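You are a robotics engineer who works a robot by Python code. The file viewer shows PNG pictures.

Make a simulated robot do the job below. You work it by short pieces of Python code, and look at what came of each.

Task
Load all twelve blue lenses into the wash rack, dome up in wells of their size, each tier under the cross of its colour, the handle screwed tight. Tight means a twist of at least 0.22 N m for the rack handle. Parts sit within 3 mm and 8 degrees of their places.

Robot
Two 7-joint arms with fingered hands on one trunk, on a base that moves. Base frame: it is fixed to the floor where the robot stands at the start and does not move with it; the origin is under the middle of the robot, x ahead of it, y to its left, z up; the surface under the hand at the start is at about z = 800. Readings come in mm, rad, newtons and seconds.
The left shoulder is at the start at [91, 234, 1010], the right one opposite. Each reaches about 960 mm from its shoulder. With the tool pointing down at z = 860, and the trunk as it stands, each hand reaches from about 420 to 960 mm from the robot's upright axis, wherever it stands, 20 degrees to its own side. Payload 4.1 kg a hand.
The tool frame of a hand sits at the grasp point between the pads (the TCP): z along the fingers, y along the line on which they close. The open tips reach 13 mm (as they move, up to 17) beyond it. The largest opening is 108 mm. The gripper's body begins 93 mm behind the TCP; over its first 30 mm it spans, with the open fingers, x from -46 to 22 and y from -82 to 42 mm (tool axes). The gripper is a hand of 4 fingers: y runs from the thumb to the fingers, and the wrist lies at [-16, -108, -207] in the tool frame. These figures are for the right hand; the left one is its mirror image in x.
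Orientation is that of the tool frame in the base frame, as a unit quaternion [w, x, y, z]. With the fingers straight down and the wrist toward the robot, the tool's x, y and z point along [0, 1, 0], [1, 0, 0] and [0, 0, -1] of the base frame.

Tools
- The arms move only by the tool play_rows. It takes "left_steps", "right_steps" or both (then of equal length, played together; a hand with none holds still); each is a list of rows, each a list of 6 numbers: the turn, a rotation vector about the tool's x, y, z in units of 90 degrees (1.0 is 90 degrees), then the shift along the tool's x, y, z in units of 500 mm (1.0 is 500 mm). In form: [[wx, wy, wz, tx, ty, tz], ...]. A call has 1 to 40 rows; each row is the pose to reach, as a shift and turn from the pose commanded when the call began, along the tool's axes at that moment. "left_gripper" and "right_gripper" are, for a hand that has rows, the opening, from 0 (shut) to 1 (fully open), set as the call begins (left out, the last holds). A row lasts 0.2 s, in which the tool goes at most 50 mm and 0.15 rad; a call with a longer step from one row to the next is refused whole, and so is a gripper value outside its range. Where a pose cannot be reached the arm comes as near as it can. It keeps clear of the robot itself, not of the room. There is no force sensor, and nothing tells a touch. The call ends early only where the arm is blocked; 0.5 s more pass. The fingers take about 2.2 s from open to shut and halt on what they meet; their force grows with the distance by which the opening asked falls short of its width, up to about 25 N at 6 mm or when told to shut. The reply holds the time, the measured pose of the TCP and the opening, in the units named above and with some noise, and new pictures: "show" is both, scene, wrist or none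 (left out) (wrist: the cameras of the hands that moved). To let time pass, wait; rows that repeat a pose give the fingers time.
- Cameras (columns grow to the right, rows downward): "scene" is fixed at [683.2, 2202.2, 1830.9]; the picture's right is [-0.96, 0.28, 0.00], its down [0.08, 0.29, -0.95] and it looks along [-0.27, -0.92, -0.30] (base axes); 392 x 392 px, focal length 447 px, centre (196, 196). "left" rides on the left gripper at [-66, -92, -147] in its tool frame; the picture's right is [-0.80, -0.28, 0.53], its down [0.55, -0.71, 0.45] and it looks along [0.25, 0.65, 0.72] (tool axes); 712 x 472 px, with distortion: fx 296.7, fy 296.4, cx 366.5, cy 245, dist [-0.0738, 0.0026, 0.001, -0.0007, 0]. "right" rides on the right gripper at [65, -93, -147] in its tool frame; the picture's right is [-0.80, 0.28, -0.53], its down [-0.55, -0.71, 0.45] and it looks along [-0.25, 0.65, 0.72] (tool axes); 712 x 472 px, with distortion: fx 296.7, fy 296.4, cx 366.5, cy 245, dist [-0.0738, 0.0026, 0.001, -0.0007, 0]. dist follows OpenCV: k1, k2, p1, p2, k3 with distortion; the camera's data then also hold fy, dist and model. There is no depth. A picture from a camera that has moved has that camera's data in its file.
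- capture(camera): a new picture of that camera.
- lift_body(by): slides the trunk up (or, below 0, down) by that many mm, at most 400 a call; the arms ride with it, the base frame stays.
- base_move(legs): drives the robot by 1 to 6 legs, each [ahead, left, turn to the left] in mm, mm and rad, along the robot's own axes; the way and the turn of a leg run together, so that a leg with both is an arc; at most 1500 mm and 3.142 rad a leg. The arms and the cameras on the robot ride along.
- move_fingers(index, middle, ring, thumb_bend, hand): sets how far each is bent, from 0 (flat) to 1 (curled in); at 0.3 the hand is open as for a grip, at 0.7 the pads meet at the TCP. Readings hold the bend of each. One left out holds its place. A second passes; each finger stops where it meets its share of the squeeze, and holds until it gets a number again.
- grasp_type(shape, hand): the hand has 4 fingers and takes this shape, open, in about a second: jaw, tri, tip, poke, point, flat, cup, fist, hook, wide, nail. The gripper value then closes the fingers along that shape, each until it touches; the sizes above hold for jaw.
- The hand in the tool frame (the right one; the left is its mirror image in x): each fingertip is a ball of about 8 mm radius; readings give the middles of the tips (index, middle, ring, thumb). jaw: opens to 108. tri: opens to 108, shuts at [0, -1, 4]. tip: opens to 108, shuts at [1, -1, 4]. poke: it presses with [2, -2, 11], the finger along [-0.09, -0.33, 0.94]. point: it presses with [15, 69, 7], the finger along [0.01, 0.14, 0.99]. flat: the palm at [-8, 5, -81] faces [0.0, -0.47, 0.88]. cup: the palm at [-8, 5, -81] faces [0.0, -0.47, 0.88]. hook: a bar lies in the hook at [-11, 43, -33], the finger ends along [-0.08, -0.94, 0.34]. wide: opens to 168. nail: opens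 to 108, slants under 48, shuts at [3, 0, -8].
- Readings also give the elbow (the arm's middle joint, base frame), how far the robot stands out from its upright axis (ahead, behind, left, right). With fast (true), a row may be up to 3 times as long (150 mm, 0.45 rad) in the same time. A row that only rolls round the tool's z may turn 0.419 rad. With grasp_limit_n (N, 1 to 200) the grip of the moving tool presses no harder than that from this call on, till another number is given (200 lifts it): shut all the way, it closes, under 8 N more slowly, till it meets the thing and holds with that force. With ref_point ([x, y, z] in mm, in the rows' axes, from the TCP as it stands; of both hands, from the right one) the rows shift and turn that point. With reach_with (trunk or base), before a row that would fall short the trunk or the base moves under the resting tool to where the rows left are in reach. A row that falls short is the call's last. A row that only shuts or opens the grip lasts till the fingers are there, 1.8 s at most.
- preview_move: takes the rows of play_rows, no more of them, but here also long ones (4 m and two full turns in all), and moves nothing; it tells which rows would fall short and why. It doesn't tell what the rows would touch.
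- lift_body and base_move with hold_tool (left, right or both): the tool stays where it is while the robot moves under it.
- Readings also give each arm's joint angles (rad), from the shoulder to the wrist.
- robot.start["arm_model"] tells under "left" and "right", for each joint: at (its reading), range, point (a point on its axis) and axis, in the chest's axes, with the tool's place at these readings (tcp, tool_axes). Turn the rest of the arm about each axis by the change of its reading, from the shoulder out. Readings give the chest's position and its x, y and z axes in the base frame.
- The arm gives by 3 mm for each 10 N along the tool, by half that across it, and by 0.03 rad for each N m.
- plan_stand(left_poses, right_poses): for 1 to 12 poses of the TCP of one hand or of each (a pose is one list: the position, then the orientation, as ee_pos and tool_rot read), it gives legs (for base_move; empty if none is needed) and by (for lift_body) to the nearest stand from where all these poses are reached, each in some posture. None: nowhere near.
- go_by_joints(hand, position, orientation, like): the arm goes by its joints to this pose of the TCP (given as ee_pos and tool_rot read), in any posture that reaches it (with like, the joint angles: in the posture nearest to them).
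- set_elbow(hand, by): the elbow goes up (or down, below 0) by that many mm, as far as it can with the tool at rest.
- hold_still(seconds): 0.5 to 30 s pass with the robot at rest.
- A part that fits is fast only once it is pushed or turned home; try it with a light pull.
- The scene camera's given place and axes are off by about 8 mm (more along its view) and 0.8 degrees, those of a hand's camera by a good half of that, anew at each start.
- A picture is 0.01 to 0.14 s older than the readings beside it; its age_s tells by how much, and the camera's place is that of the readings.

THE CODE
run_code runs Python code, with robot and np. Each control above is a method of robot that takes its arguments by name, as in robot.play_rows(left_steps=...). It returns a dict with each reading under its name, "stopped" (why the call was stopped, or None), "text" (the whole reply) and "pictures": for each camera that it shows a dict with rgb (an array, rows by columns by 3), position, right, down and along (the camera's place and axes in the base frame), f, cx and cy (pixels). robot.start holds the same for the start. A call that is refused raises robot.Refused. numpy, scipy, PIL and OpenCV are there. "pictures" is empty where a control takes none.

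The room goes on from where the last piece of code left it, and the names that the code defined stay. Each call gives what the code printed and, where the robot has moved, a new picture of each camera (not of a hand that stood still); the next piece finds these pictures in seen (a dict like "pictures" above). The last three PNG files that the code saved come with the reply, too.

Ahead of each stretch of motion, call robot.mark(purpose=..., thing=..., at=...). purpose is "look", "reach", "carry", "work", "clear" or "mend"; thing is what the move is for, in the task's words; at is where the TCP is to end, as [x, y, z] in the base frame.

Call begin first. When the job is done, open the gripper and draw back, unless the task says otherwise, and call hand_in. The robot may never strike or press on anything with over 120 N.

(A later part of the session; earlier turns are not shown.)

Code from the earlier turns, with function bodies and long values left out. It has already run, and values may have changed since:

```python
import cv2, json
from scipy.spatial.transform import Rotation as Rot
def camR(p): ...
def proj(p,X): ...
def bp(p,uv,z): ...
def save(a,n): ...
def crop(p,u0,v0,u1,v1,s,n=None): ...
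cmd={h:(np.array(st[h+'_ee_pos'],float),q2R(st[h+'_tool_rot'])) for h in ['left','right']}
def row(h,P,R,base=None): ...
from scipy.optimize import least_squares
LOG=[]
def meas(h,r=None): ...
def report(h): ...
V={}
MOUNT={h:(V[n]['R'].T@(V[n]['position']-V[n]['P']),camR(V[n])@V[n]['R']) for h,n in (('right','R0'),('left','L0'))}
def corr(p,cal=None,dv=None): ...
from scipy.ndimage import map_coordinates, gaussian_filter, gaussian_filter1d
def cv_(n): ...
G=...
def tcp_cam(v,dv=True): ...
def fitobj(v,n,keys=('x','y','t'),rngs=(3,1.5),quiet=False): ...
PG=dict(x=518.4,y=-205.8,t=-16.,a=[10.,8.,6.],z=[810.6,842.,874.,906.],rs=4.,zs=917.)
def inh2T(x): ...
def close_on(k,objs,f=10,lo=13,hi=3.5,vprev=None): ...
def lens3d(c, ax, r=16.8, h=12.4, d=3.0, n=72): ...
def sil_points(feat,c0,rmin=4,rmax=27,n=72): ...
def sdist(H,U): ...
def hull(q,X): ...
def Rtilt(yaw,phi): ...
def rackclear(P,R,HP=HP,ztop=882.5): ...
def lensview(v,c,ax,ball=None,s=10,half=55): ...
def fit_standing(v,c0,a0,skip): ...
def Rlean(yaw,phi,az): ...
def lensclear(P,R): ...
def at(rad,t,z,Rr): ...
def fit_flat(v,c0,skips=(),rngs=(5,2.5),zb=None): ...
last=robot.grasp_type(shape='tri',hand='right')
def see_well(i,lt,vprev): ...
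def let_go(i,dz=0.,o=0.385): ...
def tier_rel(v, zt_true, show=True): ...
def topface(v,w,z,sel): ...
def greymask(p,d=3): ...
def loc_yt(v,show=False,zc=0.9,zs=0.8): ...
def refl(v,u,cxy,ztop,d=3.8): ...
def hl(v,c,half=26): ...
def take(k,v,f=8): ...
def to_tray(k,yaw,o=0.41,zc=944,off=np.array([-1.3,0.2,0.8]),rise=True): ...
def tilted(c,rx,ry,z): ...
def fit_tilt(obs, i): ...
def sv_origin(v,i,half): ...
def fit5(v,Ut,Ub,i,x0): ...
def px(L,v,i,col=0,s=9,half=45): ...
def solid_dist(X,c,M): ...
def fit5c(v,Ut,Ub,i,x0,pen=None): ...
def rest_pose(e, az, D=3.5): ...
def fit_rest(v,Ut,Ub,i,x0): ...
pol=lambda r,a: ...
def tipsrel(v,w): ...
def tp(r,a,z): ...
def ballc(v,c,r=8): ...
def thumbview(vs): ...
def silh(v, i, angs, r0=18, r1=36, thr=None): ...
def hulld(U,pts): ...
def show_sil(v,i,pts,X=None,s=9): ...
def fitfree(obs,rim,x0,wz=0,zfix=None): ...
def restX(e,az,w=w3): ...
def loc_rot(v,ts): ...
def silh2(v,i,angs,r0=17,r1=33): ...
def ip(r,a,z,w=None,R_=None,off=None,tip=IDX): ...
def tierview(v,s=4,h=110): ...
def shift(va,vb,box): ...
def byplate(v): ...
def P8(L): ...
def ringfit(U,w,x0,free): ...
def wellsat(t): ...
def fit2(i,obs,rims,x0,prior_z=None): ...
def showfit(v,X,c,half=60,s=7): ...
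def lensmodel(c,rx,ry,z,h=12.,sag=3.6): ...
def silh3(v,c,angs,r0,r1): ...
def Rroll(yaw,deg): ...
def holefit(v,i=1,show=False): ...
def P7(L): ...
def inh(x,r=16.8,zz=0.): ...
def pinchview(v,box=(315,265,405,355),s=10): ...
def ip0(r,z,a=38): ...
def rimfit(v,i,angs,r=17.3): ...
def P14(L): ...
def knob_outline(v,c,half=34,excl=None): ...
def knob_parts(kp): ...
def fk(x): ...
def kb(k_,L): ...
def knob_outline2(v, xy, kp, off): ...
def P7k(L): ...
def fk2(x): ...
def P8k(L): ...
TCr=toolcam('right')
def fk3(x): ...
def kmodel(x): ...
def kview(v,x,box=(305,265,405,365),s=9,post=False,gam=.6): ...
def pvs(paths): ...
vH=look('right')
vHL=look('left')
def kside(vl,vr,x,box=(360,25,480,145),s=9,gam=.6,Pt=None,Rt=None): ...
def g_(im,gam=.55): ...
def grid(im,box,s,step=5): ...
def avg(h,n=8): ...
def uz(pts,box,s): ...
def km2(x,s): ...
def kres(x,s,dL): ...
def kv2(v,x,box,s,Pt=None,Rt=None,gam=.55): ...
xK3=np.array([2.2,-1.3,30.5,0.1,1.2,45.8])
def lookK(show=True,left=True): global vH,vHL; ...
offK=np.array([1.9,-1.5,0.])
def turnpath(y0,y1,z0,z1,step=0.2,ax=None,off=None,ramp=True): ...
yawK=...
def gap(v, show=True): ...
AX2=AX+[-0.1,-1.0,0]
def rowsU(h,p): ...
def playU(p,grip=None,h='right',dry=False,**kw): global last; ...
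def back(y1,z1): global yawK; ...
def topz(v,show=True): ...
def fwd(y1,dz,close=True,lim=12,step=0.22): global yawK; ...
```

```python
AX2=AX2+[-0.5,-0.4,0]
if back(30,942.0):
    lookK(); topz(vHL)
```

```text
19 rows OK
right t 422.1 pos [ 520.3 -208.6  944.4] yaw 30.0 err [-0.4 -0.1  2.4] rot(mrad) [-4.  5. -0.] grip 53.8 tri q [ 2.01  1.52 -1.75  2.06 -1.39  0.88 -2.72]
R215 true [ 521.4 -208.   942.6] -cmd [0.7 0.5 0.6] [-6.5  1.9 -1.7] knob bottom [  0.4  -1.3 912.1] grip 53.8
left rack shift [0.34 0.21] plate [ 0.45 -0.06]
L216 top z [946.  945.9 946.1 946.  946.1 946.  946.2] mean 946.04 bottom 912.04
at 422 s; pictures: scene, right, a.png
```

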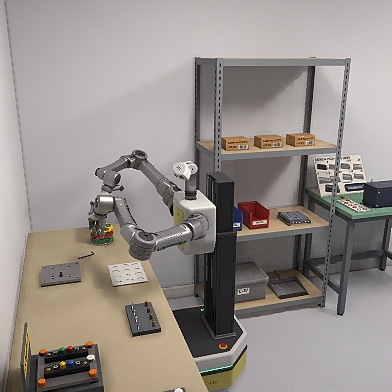

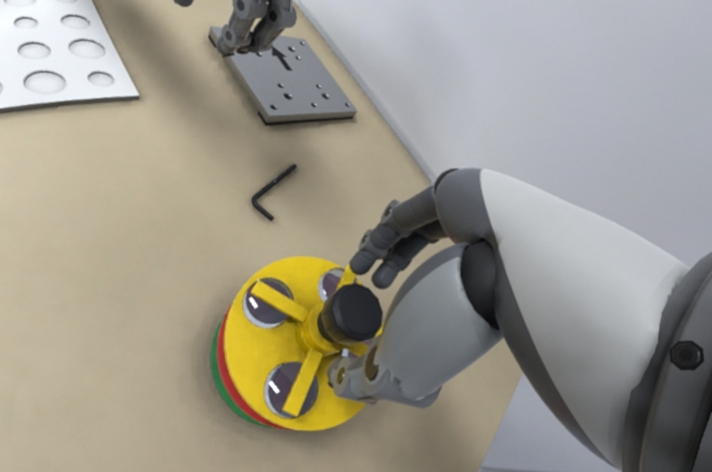

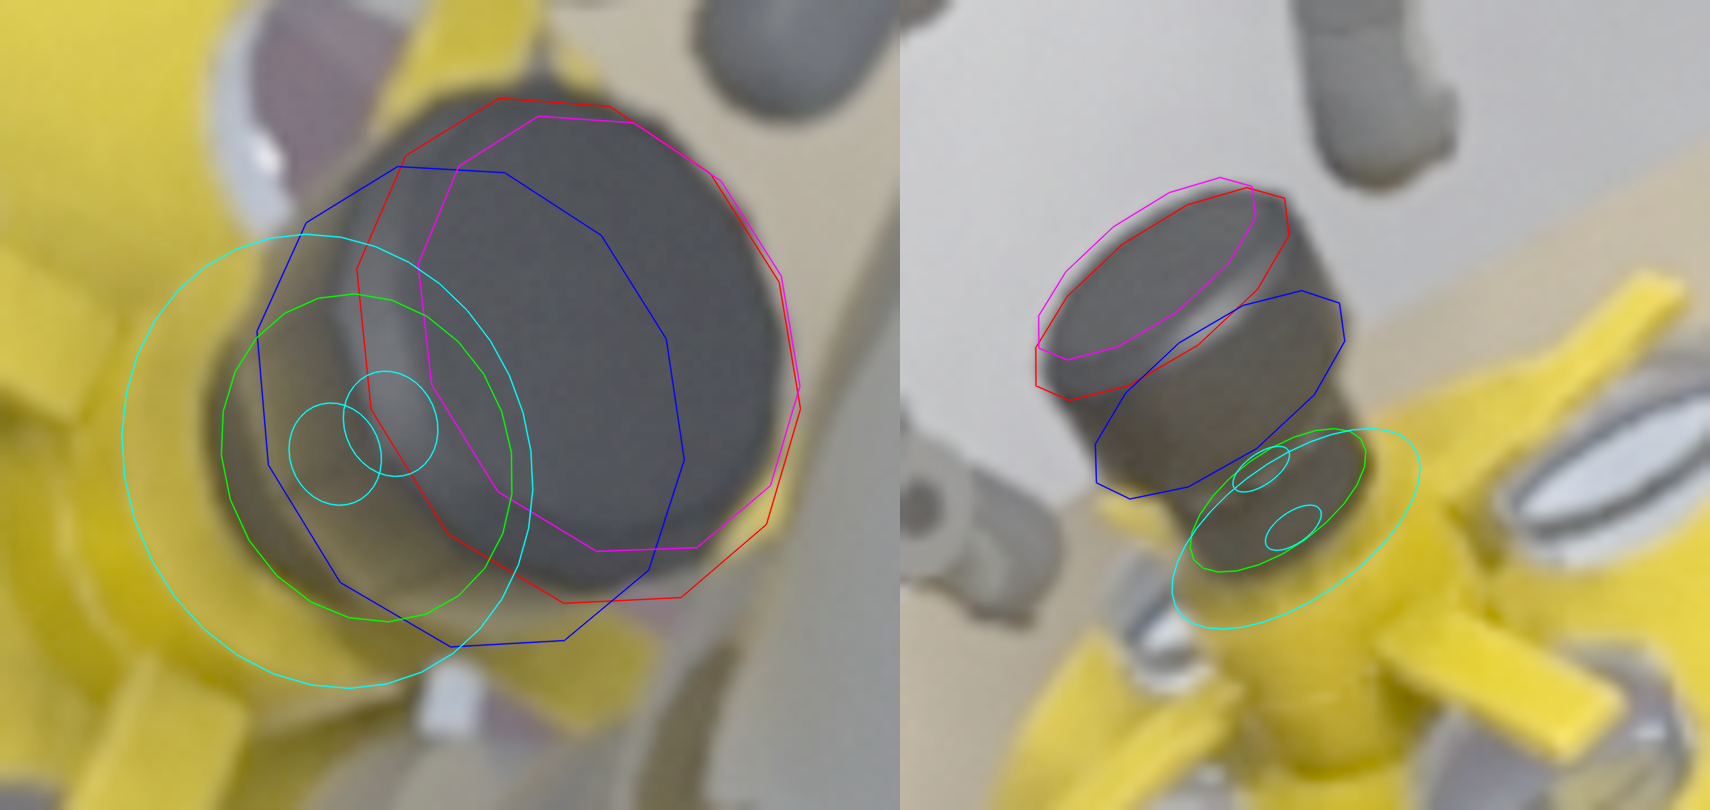

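```python
if fwd(-270,1.05):
    lookK(show=False); print(last['right_fingertips'])
    if back(30,940.9):
        lookK(); topz(vHL)
```

```text
4 rows OK
right t 424.6 pos [ 519.  -209.1  943.8] yaw 30.1 err [-1.5 -1.5  1.8] rot(mrad) [-0. -4.  2.] grip 28.0 tri q [ 2.01  1.52 -1.75  2.06 -1.39  0.87 -2.72]
26 rows OK
right t 430.3 pos [ 520. -206.  943.] yaw 89.8 err [-0.4  0.1  2. ] rot(mrad) [ 2.  6. -4.] grip 26.1 tri q [ 2.11  1.39 -2.15  1.82 -0.45  0.97  1.85]
R217 true [ 522.1 -204.1  941.6] -cmd [1.8 2.  0.6] [ 3.1  2.4 -2.6] knob bottom [  1.2   0.3 911.1] grip 26.1
left rack shift [0.52 0.05] plate [0.32 0.09]
[[9.4, 21.3, 4.1], [-9.6, 18.6, 3.9], [-26.3, -5.6, -70.9], [-2.2, -24.2, 3.0]]
19 rows OK
right t 435.8 pos [ 519.8 -207.8  943.2] yaw 30.0 err [-0.9  0.7  2.3] rot(mrad) [-6. -3. -0.] grip 53.7 tri q [ 2.01  1.52 -1.75  2.06 -1.4   0.88 -2.71]
R219 true [ 521.1 -207.2  941. ] -cmd [0.4 1.3 0.1] [-5.7 -0.6 -1.7] knob bottom [  0.2  -0.5 910.5] grip 53.7
left rack shift [0.39 0.22] plate [ 0.47 -0.1 ]
L220 top z [944.9 944.9 945.  944.9 945.1 944.9 945. ] mean 944.96 bottom 910.96
at 436 s; pictures: scene, a.png
```

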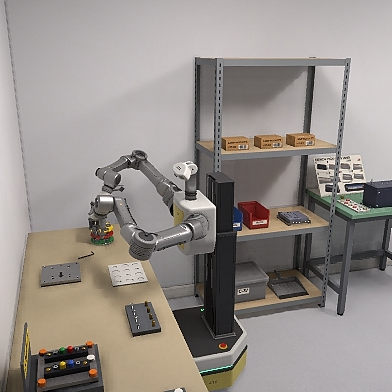

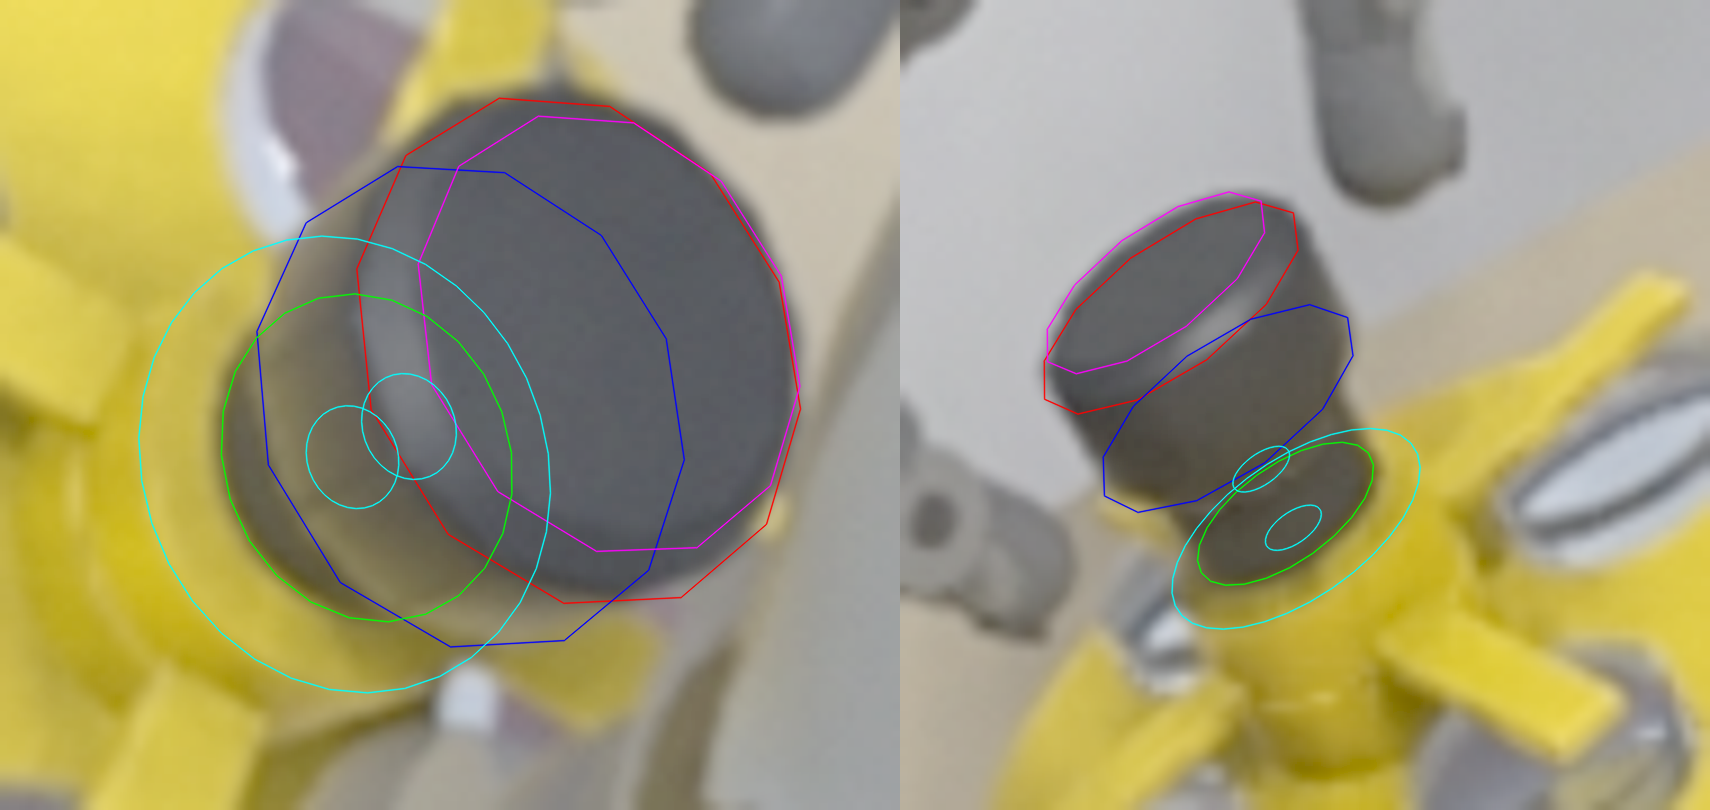

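```python
if fwd(-270,1.05):
    lookK(show=False); print(last['right_fingertips'])
    lag=Rot.from_matrix(V[vH]['Rt']@cmd['right'][1].T).as_rotvec()[2]*1e3
    if lag<4 and back(30,939.8):
        lookK(); topz(vHL)
```

```text
4 rows OK
right t 438.1 pos [ 520.1 -208.2  943.1] yaw 29.8 err [-0.5 -0.1  2.2] rot(mrad) [-1. -2. -3.] grip 27.7 tri q [ 2.    1.52 -1.75  2.06 -1.4   0.87 -2.71]
26 rows OK
right t 443.9 pos [ 521.2 -207.2  942.6] yaw 89.8 err [ 0.8 -1.1  2.8] rot(mrad) [ 2.  2. -4.] grip 27.4 tri q [ 2.11  1.39 -2.15  1.82 -0.45  0.96  1.86]
R221 true [ 522.5 -203.9  940. ] -cmd [2.2 2.2 0.2] [ 2.7  4.7 -5.7] knob bottom [  1.5   0.5 909.6] grip 27.4
left rack shift [ 0.53 -0.06] plate [ 0.45 -0.02]
[[9.0, 20.6, 3.9], [-10.4, 19.0, 3.5], [-26.1, -4.7, -70.9], [-1.8, -24.7, 3.1]]
19 rows OK
right t 449.1 pos [ 518.8 -206.8  943. ] yaw 30.3 err [-1.9  1.7  3.2] rot(mrad) [-3. -1.  4.] grip 54.0 tri q [ 2.01  1.52 -1.76  2.06 -1.39  0.87 -2.72]
R223 true [ 521.  -207.5  940.8] -cmd [0.3 1.  1. ] [-2.7 -3.8  3.2] knob bottom [  0.2  -0.7 910.3] grip 54.0
left rack shift [0.46 0.24] plate [0.43 0.15]
L224 top z [944.2 944.  944.  943.9 944.1 944.  944.1] mean 944.04 bottom 910.04
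at 449 s; pictures: scene, a.png
```

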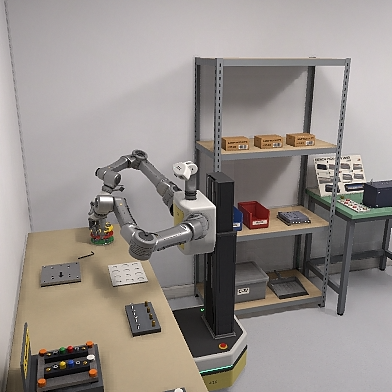

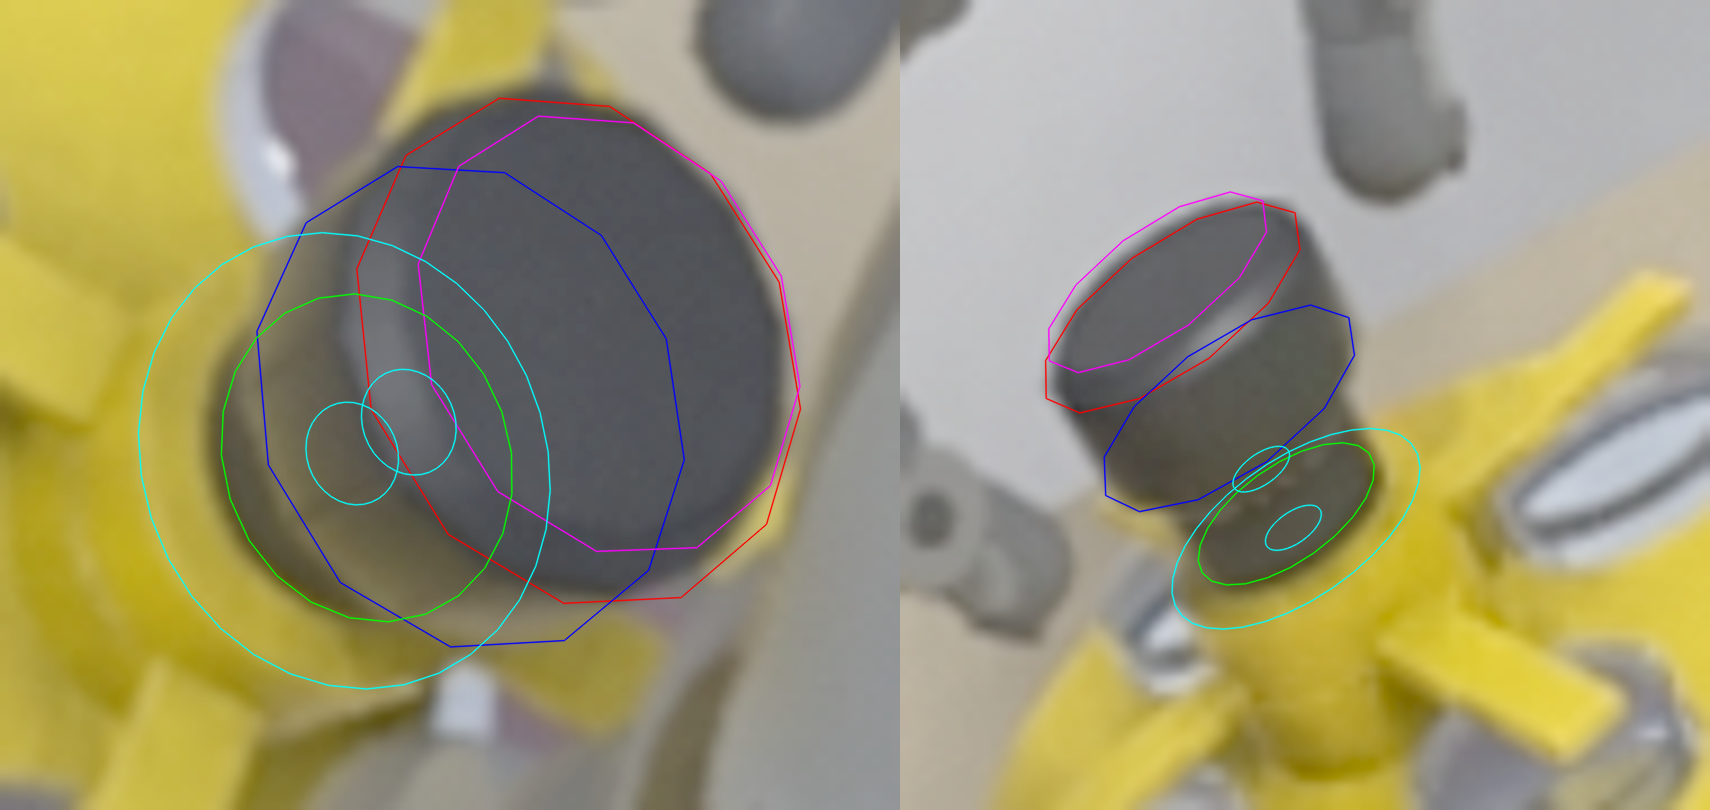

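```python
def state():
    lookK(show=False)
    lag=Rot.from_matrix(V[vH]['Rt']@cmd['right'][1].T).as_rotvec()[2]*1e3
    lag2=Rot.from_matrix(meas('right')[1]@cmd['right'][1].T).as_rotvec()[2]*1e3
    d0=shift('L198',vHL,(235,385,350,470)); 
    dl=shift('L224',vHL,(440,125,480,170))-shift('L224',vHL,(235,385,350,470))   # lower tiers' lenses
    dc=shift('L224',vHL,(415,92,450,120))-shift('L224',vHL,(235,385,350,470))   # cross arm
    print('  lag vis/joint',round(lag,1),round(lag2,1),'lower lenses',dl.round(2),'cross arm',dc.round(2),'tips',last['right_fingertips'][0],last['right_fingertips'][1],last['right_fingertips'][3])
    return lag2,np.abs(dl).max(),np.abs(dc).max()
ok=fwd(-130,0.55)
s_=state()
for y in (-200,-270):
    if not ok or s_[0]>5 or s_[1]>1 or s_[2]>1: break
    ok=fwd(y,0.25,close=False); s_=state()
a=kv2(vH,xK3,(295,275,395,365),9); b=g_(crop(V[vHL],360,40,500,190,5.4),.7); save(np.hstack([a,b[:810]]),'a.png')
```

```text
4 rows OK
right t 451.6 pos [ 519.3 -207.8  942.3] yaw 29.9 err [-1.4  0.1  2.5] rot(mrad) [ 4. -0. -2.] grip 29.1 tri q [ 2.01  1.52 -1.76  2.06 -1.39  0.86 -2.71]
15 rows OK
right t 455.1 pos [ 516.8 -207.7  942.4] yaw -130.3 err [ 0.8 -0.2  3.1] rot(mrad) [-3. -1. -6.] grip 27.5 tri q [ 2.17  0.9  -2.08  1.58 -0.94  1.87 -0.09]
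R225 true [ 519.1 -208.5  941.9] -cmd [ 3.1 -1.   2.6] [-4.9 -4.  -6.6] knob bottom [  3.1  -3.5 911.4] grip 27.5
left rack shift [ 0.41 -0.17] plate [ 0.52 -0.51]
  lag vis/joint -6.6 -6.1 lower lenses [-0.2   0.28] cross arm [0.   0.41] tips [10.3, 19.7, 5.5] [-9.7, 20.2, 4.2] [-2.0, -23.5, 2.6]
8 rows OK
right t 457.2 pos [ 516.5 -206.1  941.5] yaw 159.8 err [-1.2 -0.8  2.5] rot(mrad) [-11.   9.  -4.] grip 28.7 tri q [ 2.09  1.05 -2.18  1.52 -0.44  1.64  0.82]
R227 true [ 516.8 -202.4  939.9] -cmd [-0.9  2.8  0.9] [-9.6  6.1 -1.8] knob bottom [ -1.6   0.4 909.5] grip 28.7
left rack shift [ 0.42 -0.32] plate [ 0.39 -0.62]
  lag vis/joint -1.8 -3.6 lower lenses [-0.02  0.39] cross arm [0.34 0.64] tips [9.3, 19.0, 3.7] [-9.6, 19.2, 4.4] [-2.5, -26.4, 3.4]
8 rows OK
right t 459.3 pos [ 520.  -206.5  940.6] yaw 90.1 err [-0.4 -0.4  1.9] rot(mrad) [4. 8. 2.] grip 28.5 tri q [ 2.1   1.39 -2.15  1.82 -0.45  0.97  1.85]
R229 true [ 521.1 -203.9  939.6] -cmd [0.8 2.2 0.8] [5.1 8.5 6.3] knob bottom [ -0.    0.6 909.1] grip 28.5
left rack shift [0.43 0.29] plate [0.42 0.05]
  lag vis/joint 6.3 2.0 lower lenses [0.02 0.24] cross arm [-0.34  0.87] tips [9.5, 20.5, 4.2] [-9.1, 20.1, 3.9] [-2.4, -24.8, 3.2]
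at 459 s; pictures: scene, right, a.png
```

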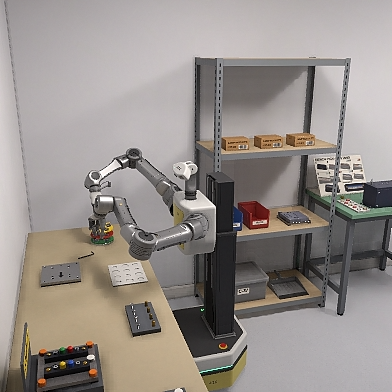

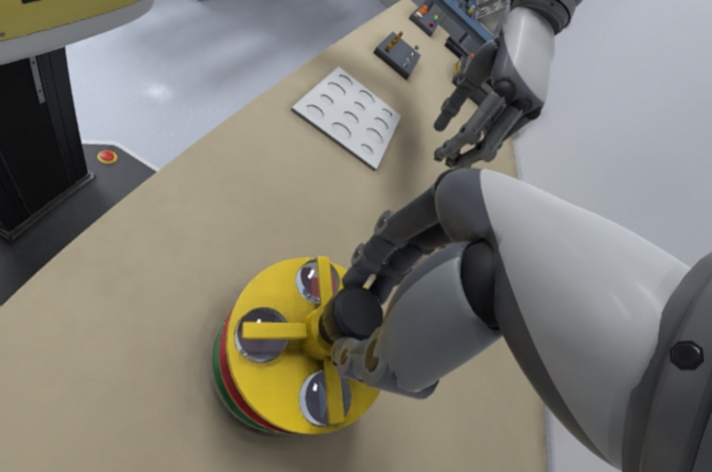

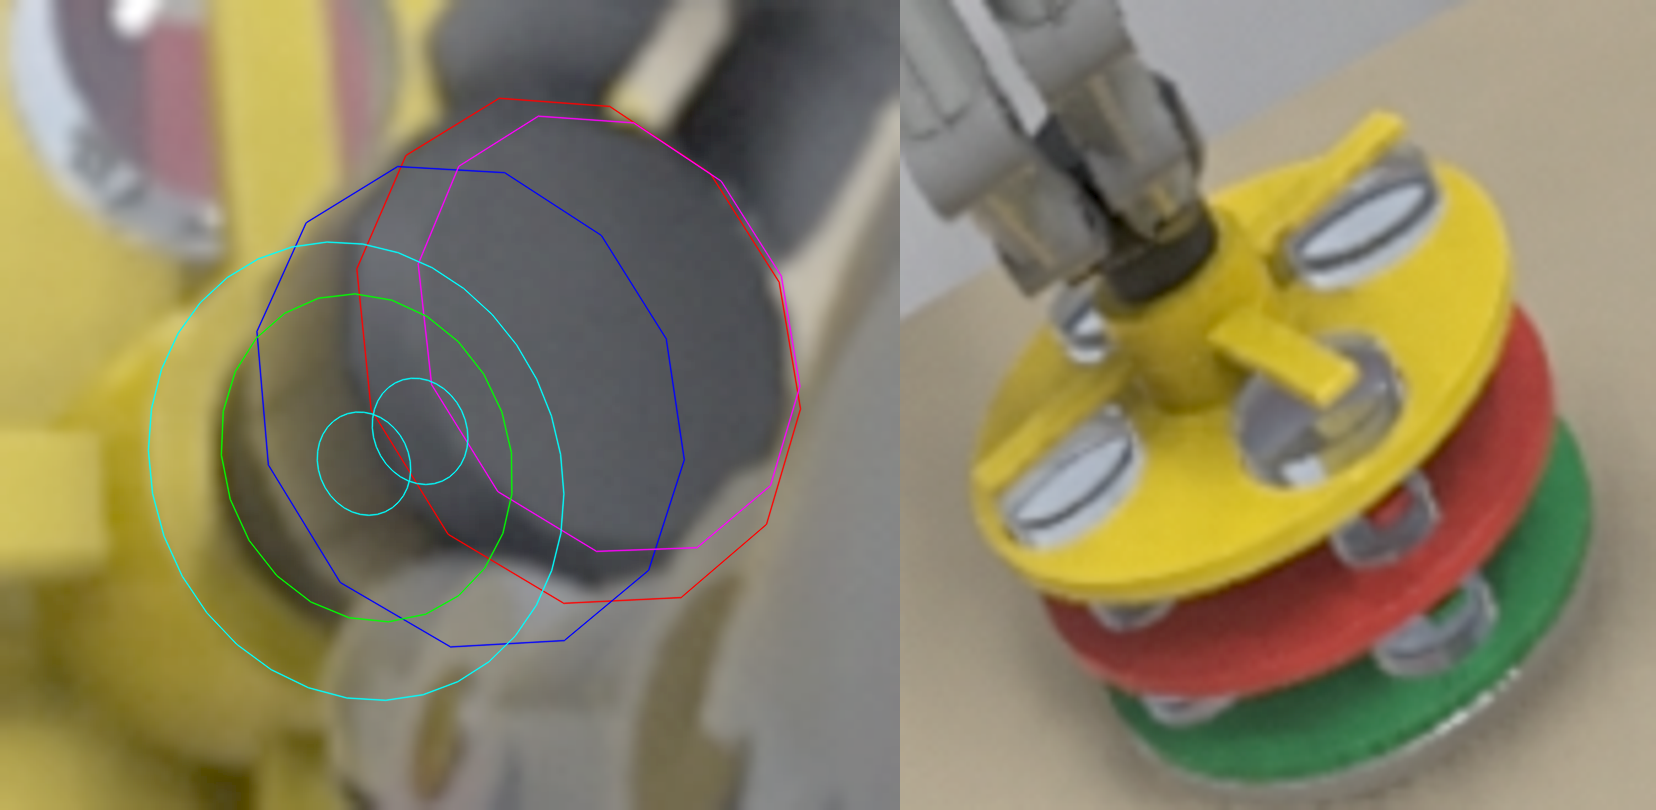

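```python
def kunroll(v,x=(2.0,-1.4,30.5),rr=(8,21)):
    a=np.radians(np.arange(0,360,1)); rs=np.arange(rr[0],rr[1],.1)
    X=np.stack([x[0]+rs[:,None]*np.cos(a),x[1]+rs[:,None]*np.sin(a),np.full((len(rs),len(a)),x[2]-32.)],-1).reshape(-1,3)
    U=proj(TCr,X); im=np.stack([map_coordinates(V[v]['rgb'][...,c].astype(float),[U[:,1],U[:,0]],order=3) for c in range(3)],-1).reshape(len(rs),len(a),3)
    return im
bb=(312,278,392,348)
vs=['R213','R217','R221','R223','R225','R227','R229']
def enh(v):
    im=crop(V[v],*bb,6).astype(float); im=np.clip((im-15)/75,0,1)*255; im=im.astype(np.uint8); cv2.putText(im,v,(5,20),0,.7,(255,0,0),2); return im
ims=[enh(v) for v in vs]+[enh('R207')]
save(np.vstack([np.hstack(ims[:4]),np.hstack(ims[4:])]),'a.png')
for v in ('R213','R217','R221','R229'):
    g0=dict(G); fitobj(v,'yc',('t',)); G.update(g0)
```

```text
yc {'t': -15.71} moved [-0.01] sd [0.11] 38 0.21
yc {'t': -15.73} moved [-0.03] sd [0.12] 37 0.26
yc {'t': -15.76} moved [-0.06] sd [0.11] 37 0.2
yc {'t': -16.39} moved [-0.69] sd [0.1] 37 0.24
at 459 s; pictures: a.png
```

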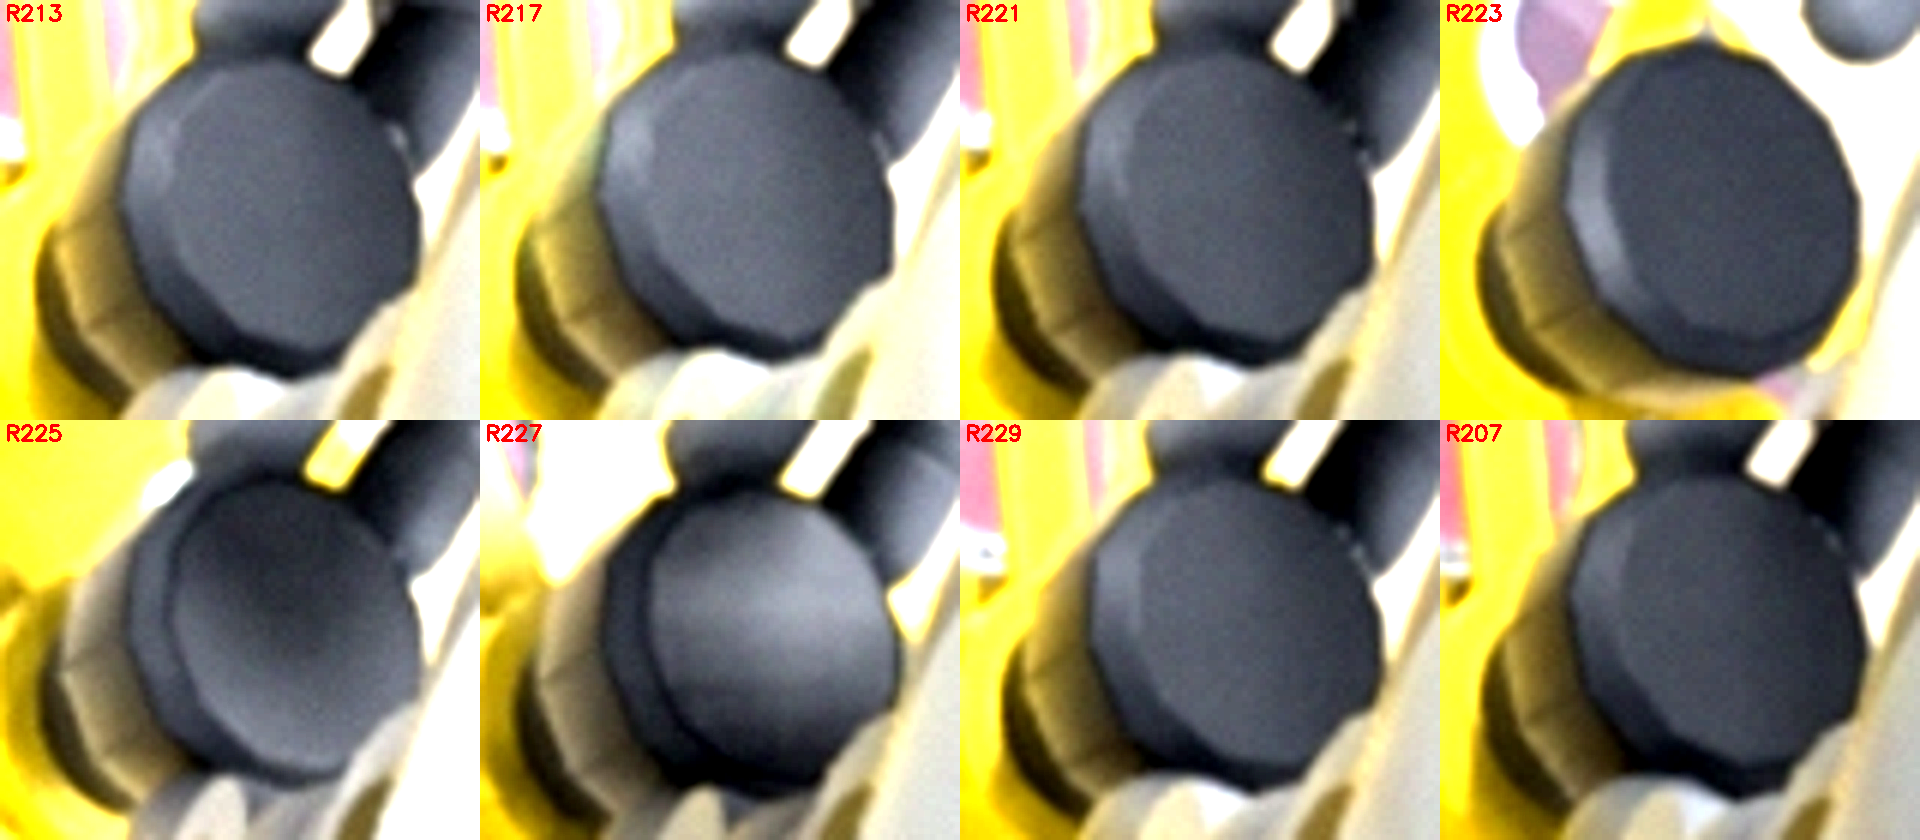

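```python
P,R=cmd['right']
p=[(P,R),(P,R)]+turnpath(-270,-286,P[2],P[2]-0.3,0.06,ax=AX2,ramp=False)
robot.mark(purpose='work',thing='rack handle',at=[float(a) for a in p[-1][0]])
if playU(p,0.0,grasp_limit_n=20): yawK=-286
s_=state()
g0=dict(G); fitobj(vH,'yc',('t',)); G.update(g0)
ims=[enh(v) for v in ('R227','R229',vH)]
save(np.hstack(ims),'a.png')
save(g_(crop(V[vHL],360,40,500,200,5.4),.7),'b.png')
```

```text
7 rows OK
right t 461.4 pos [ 520.2 -207.   940.8] yaw 74.3 err [-0.5 -0.3  2.3] rot(mrad) [-0. -2.  5.] grip 26.0 tri q [ 2.17  1.44 -2.19  1.91 -0.57  0.8   2.16]
R231 true [ 521.6 -204.8  939.8] -cmd [0.9 1.9 1.4] [ 0.6 -0.7 12.3] knob bottom [  0.5   0.1 909.3] grip 26.0
left rack shift [0.32 0.28] plate [ 0.46 -0.21]
  lag vis/joint 12.3 4.5 lower lenses [-0.06  0.34] cross arm [-0.49  1.07] tips [8.4, 19.5, 4.1] [-9.1, 20.1, 3.9] [-1.9, -24.2, 3.2]
yc {'t': -16.52} moved [-0.82] sd [0.15] 41 0.3
at 461 s; pictures: scene, right, a.png, b.png
```

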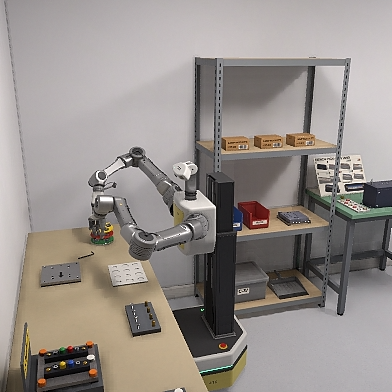

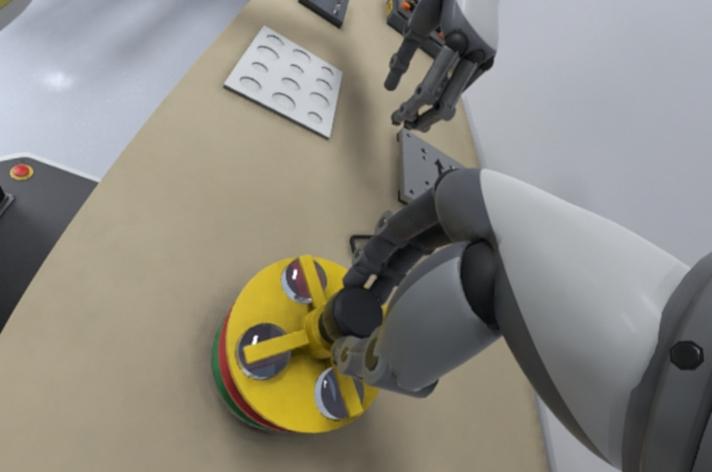

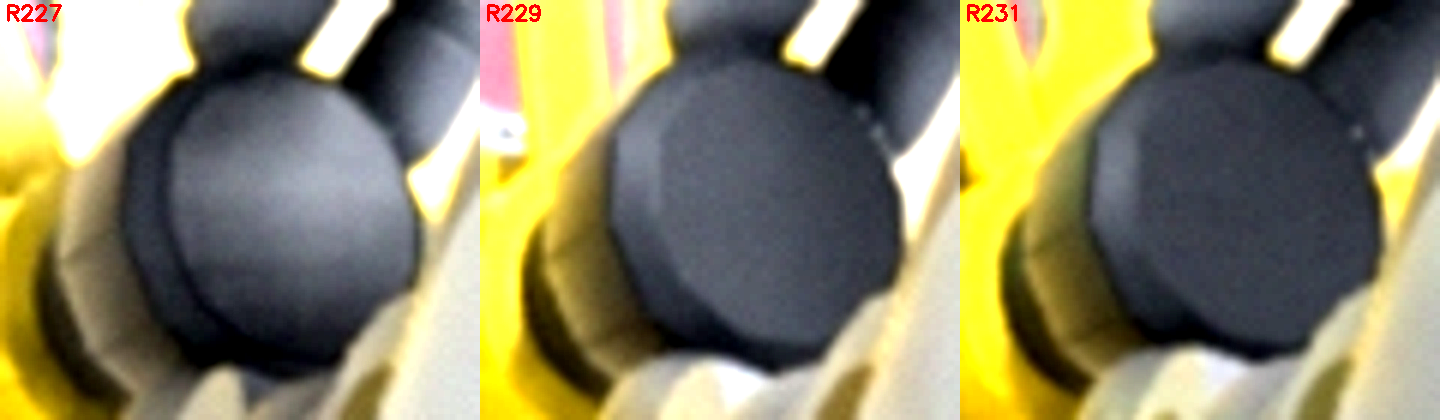

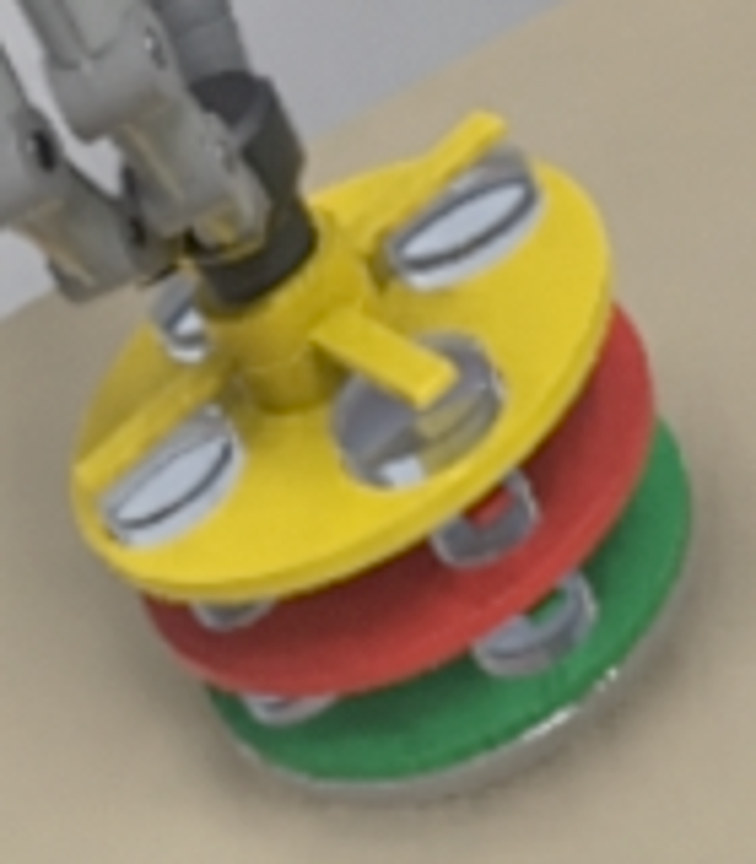

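```python
def lagavg(n=12):
    out=[];Ps=[];qs=[]
    for i in range(n):
        r=robot.capture(camera='right'); p=dict(r['pictures']['right']); p['hand']='right'
        q=corr(p,cal=np.zeros(6),dv=None); R_=camR(q).T@MOUNT['right'][1]
        out.append(Rot.from_matrix(R_@cmd['right'][1].T).as_rotvec()*1e3)
    out=np.array(out); print('rot err mean',out.mean(0).round(1),'sd',out.std(0).round(1),[k for k in r if k!='pictures'][:8]); return out.mean(0)
la=lagavg()
for v in ('R207','R209','R213','R217','R221','R225','R227','R229','R231'):
    p=V[v]; q=corr(p,cal=np.zeros(6),dv=None); R_=camR(q).T@MOUNT['right'][1]
    print(v,(Rot.from_matrix(R_@p['cmd'][1].T).as_rotvec()*1e3).round(1),(Rot.from_matrix(p['R']@p['cmd'][1].T).as_rotvec()*1e3).round(1))
```

```text
rot err mean [ 0.8 -0.9  5.2] sd [0. 0. 0.] ['stopped', 'text', 'taken']
R207 [-2.   7.8 -2.4] [-2.  6. -0.]
R209 [-2.   7.8 -2.4] [-2.  6. -0.]
R213 [ 1.6  5.7 -6.3] [-0.  8. -6.]
R217 [ 3.5  3.9 -3.2] [ 2.  6. -4.]
R221 [ 3.6  6.6 -7.5] [ 2.  2. -4.]
R225 [-5.1 -3.6 -7.1] [-2.6 -1.2 -6.1]
R227 [-9.7  9.4 -3.1] [-11.3   9.2  -3.6]
R229 [5.4 9.8 0. ] [4. 8. 2.]
R231 [ 0.8 -0.9  5.2] [-0.3 -2.   4.5]
at 461 s; pictures: none, as the robot has not moved
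```

```python
P,R=cmd['right']
p=[(P,R)]+turnpath(-286,-301,P[2],P[2]-0.1,0.06,ax=AX2,ramp=False)
robot.mark(purpose='work',thing='rack handle',at=[float(a) for a in p[-1][0]])
if playU(p,0.0,grasp_limit_n=25):
    yawK=-301
    s_=state(); lagavg(1)
    g0=dict(G); fitobj(vH,'yc',('t',)); G.update(g0)
    ims=[enh(v) for v in ('R229','R231',vH)]
    save(np.hstack(ims),'a.png')
    save(g_(crop(V[vHL],360,40,500,200,5.4),.7),'b.png')
```

```text
6 rows OK
right t 463.1 pos [ 520.3 -206.4  941.2] yaw 59.4 err [-0.6  0.9  2.9] rot(mrad) [ 4. -1.  7.] grip 24.1 tri q [ 2.23  1.48 -2.22  1.96 -0.75  0.69  2.53]
R233 true [ 522.1 -205.9  939.8] -cmd [1.2 1.4 1.4] [7.5 0.4 5.8] knob bottom [  0.8  -0.  909.3] grip 24.1
left rack shift [0.23 0.22] plate [ 0.42 -0.23]
  lag vis/joint 5.8 7.0 lower lenses [-0.15  0.41] cross arm [-0.75  1.23] tips [9.5, 20.0, 4.1] [-8.1, 19.7, 3.2] [-1.9, -24.2, 3.2]
rot err mean [ 7.3 -1.1  4.4] sd [0. 0. 0.] ['stopped', 'text', 'taken']
yc {'t': -17.38} moved [-1.68] sd [0.12] 39 0.42
at 463 s; pictures: scene, right, a.png, b.png
```

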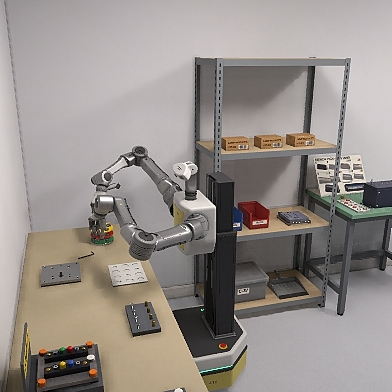

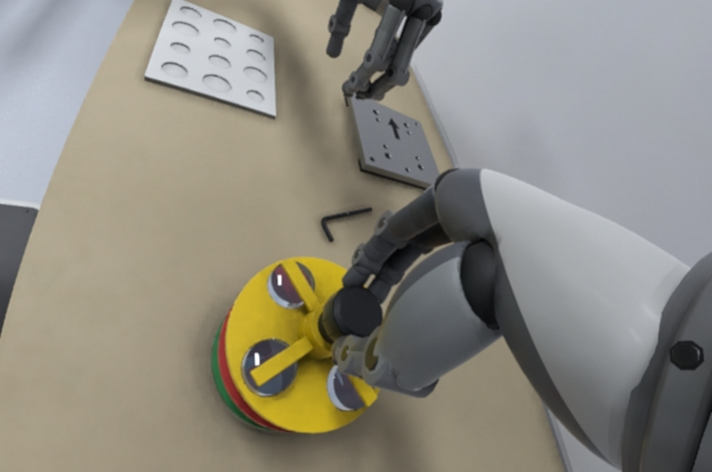

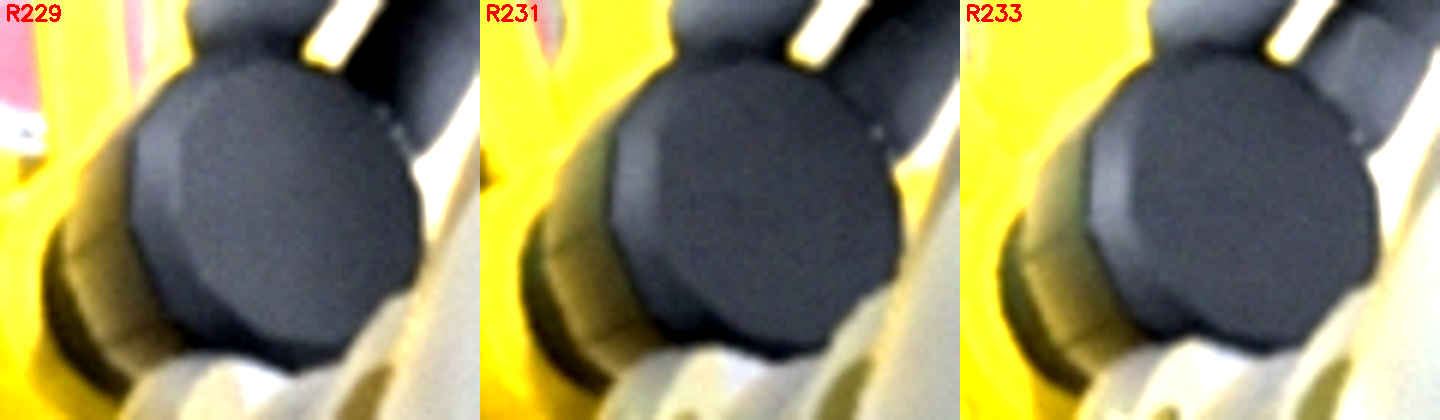

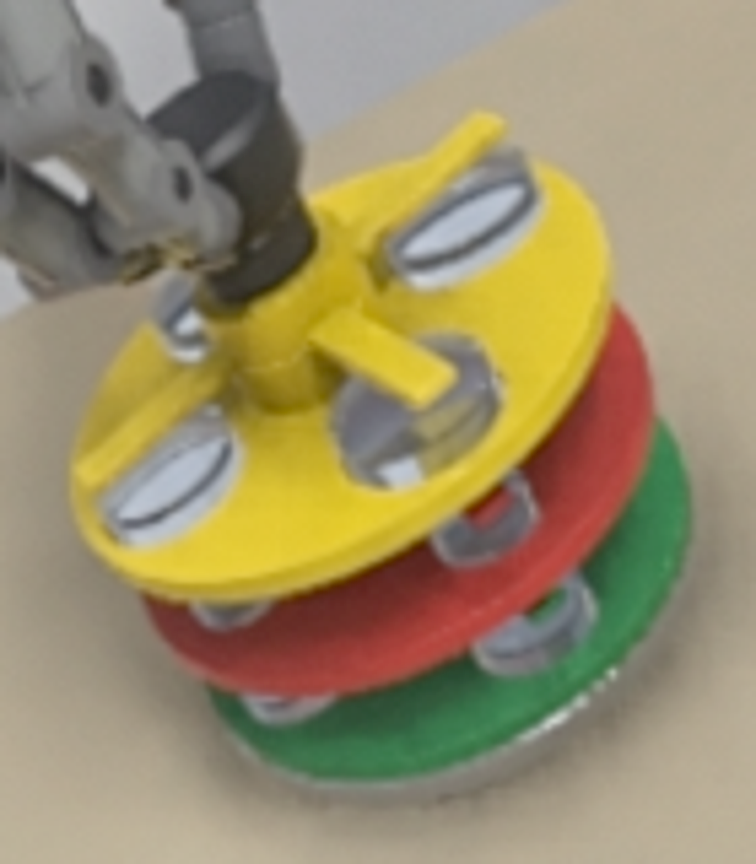

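```python
P,R=cmd['right']; vA=vH
robot.mark(purpose='reach',thing='rack handle',at=[float(a) for a in P])
playU([(P,R),(P,R)],0.5)
lookK(show=False); vB=vH
def relrot(va,vb,show=True):
    ga=cv2.cvtColor(V[va]['rgb'],cv2.COLOR_RGB2GRAY); gb=cv2.cvtColor(V[vb]['rgb'],cv2.COLOR_RGB2GRAY)
    mk=np.full(ga.shape,255,np.uint8); cv2.fillPoly(mk,[np.array([(300,322),(325,280),(335,250),(365,195),(430,150),(712,150),(712,472),(430,472),(320,400)])],0)
    pts=cv2.goodFeaturesToTrack(ga,300,0.01,5,mask=mk); p2,stt,_=cv2.calcOpticalFlowPyrLK(ga,gb,pts,None,winSize=(15,15),maxLevel=2); pb,st2,_=cv2.calcOpticalFlowPyrLK(gb,ga,p2,None,winSize=(15,15),maxLevel=2)
    ok=(stt[:,0]==1)&(np.linalg.norm(pb-pts,axis=2)[:,0]<.1); a,b=pts[ok,0].astype(float),p2[ok,0].astype(float)
    q=cv_(va); X=bp(q,a,G['ZT']+8); Xr=bp(q,a,885.); on=np.hypot(Xr[:,0]-PG['x'],Xr[:,1]-PG['y'])<62; X[on]=Xr[on]
    Xl=bp(q,a,950.); keep=(np.hypot(Xl[:,0]-550,Xl[:,1]-55)>90)&(X[:,0]>330)&(X[:,0]<930)&(on|(np.hypot(X[:,0]-PG['x'],X[:,1]-PG['y'])>120)); X,b,on=X[keep],b[keep],on[keep]
    P0=tcp_cam(va)[0]
    def f(x): return (proj(q,P0+(X-P0-x[:3])@Rot.from_rotvec(x[3:]*1e-3).as_matrix())-b).ravel()
    s=least_squares(f,np.zeros(6),loss='cauchy',f_scale=.15); sd=np.sqrt(np.diag(np.linalg.inv(s.jac.T@s.jac)))*.15
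    if show: print(len(X),on.sum(),'hand moved mm',s.x[:3].round(2),'turned mrad',s.x[3:].round(1),'sd',sd.round(1),np.median(abs(s.fun)).round(2))
    return s.x
relrot(vA,vB); lagavg(1); topz(vHL)
save(np.hstack([enh(vA),enh(vB)]),'a.png')
```

```text
2 rows OK
right t 464.8 pos [ 520.4 -206.6  941.1] yaw 59.0 err [-0.5  0.7  2.8] rot(mrad) [6. 0. 1.] grip 53.4 tri q [ 2.23  1.48 -2.22  1.97 -0.76  0.69  2.54]
R235 true [ 522.3 -206.1  939.8] -cmd [1.4 1.1 1.4] [8.5 0.4 4. ] knob bottom [  1.   -0.3 909.3] grip 53.4
left rack shift [0.23 0.37] plate [ 0.44 -0.12]
78 26 hand moved mm [ 0.61 -0.12 -0.5 ] turned mrad [ 1.1  1.6 -7. ] sd [0.1 0.  0.2 0.4 0.5 0.2] 0.15
rot err mean [ 6.5 -2.1 -0.7] sd [0. 0. 0.] ['stopped', 'text', 'taken']
L236 top z [943.3 943.  943.  943.  943.  942.9 942.9] mean 943.01 bottom 909.01
at 465 s; pictures: scene, right, a.png
```

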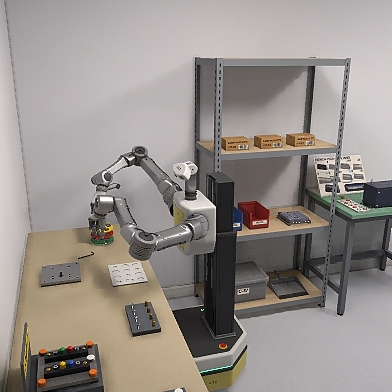

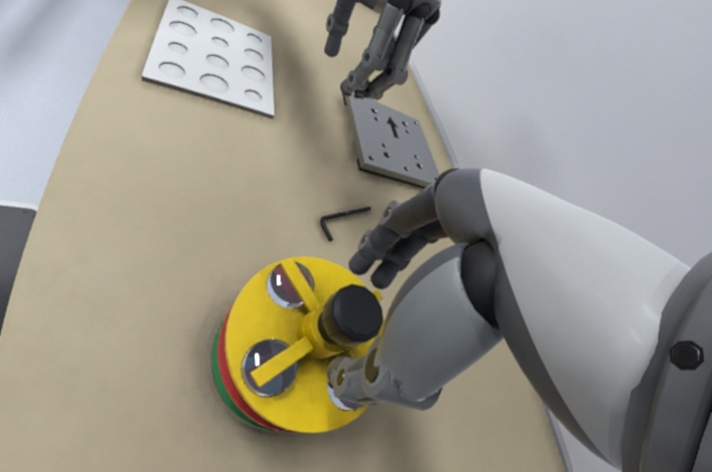

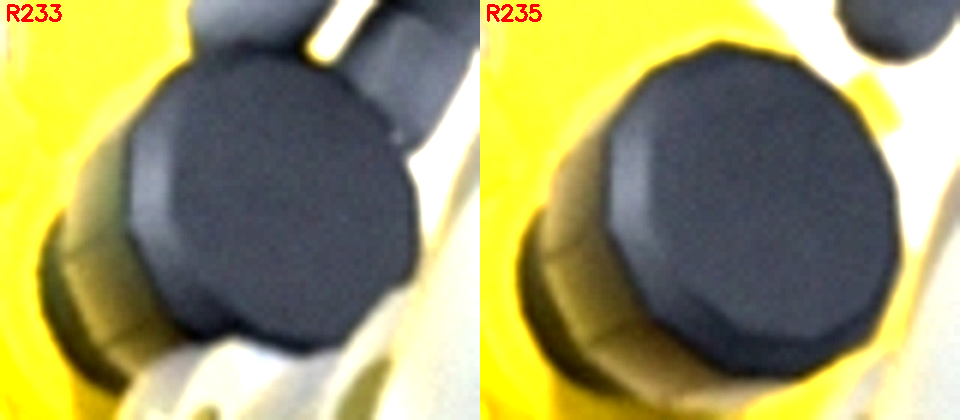

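```python
P,R=cmd['right']
p=turnpath(-301,-211,P[2],938.3,0.36,ax=AX2+[0.3,0.2,0])
robot.mark(purpose='reach',thing='rack handle',at=[float(a) for a in p[-1][0]])
if playU(p,None):
    yawK=-211; lookK(show=False); lagavg(1); vO=vH
    if fwd(-236,0.3,close=True,lim=25,step=0.08):
        s_=state(); lagavg(1)
        g0=dict(G); fitobj(vH,'yc',('t',)); G.update(g0)
        save(np.hstack([enh(v) for v in ('R233',vO,vH)]),'a.png')
        save(g_(crop(V[vHL],360,40,500,200,5.4),.7),'b.png')
```

```text
7 rows OK
right t 466.7 pos [ 518.1 -204.5  940.3] yaw 148.9 err [-0.4  0.5  2. ] rot(mrad) [10.  3. -1.] grip 53.2 tri q [ 1.88  1.14 -1.86  1.53 -0.53  1.62  1.1 ]
R237 true [ 517.6 -205.5  939. ] -cmd [-0.9 -0.5  0.7] [9.3 3.4 2.8] knob bottom [ -1.3  -2.1 908.4] grip 53.2
left rack shift [0.22 0.32] plate [ 0.5  -0.25]
rot err mean [8.9 4.  2.8] sd [0. 0. 0.] ['stopped', 'text', 'taken']
4 rows OK
right t 468.0 pos [ 517.8 -203.8  940.3] yaw 149.0 err [-1.2  0.3  2. ] rot(mrad) [ 5.  3. -0.] grip 26.7 tri q [ 1.89  1.14 -1.86  1.52 -0.53  1.62  1.11]
8 rows OK
right t 470.1 pos [ 520.6 -205.8  938.9] yaw 124.8 err [ 1.4 -0.5  0.9] rot(mrad) [-4. -1. 14.] grip 21.8 tri q [ 1.92  1.25 -1.92  1.63 -0.48  1.38  1.41]
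R239 true [ 520.1 -205.8  939.2] -cmd [ 0.9 -0.5  1.2] [-4.2 -2.  12.8] knob bottom [  0.4  -2.6 908.7] grip 21.8
left rack shift [-1.2  -0.99] plate [ 0.41 -0.29]
  lag vis/joint 12.8 14.0 lower lenses [-2.47  0.42] cross arm [-3.5  1.9] tips [10.9, 18.4, 3.4] [-9.8, 16.3, 2.9] [-1.6, -24.5, 3.1]
rot err mean [-4.3 -2.3 12.6] sd [0. 0. 0.] ['stopped', 'text', 'taken']
yc {'t': -16.41} moved [-0.71] sd [0.4] 10 0.75
at 470 s; pictures: scene, right, a.png, b.png
```

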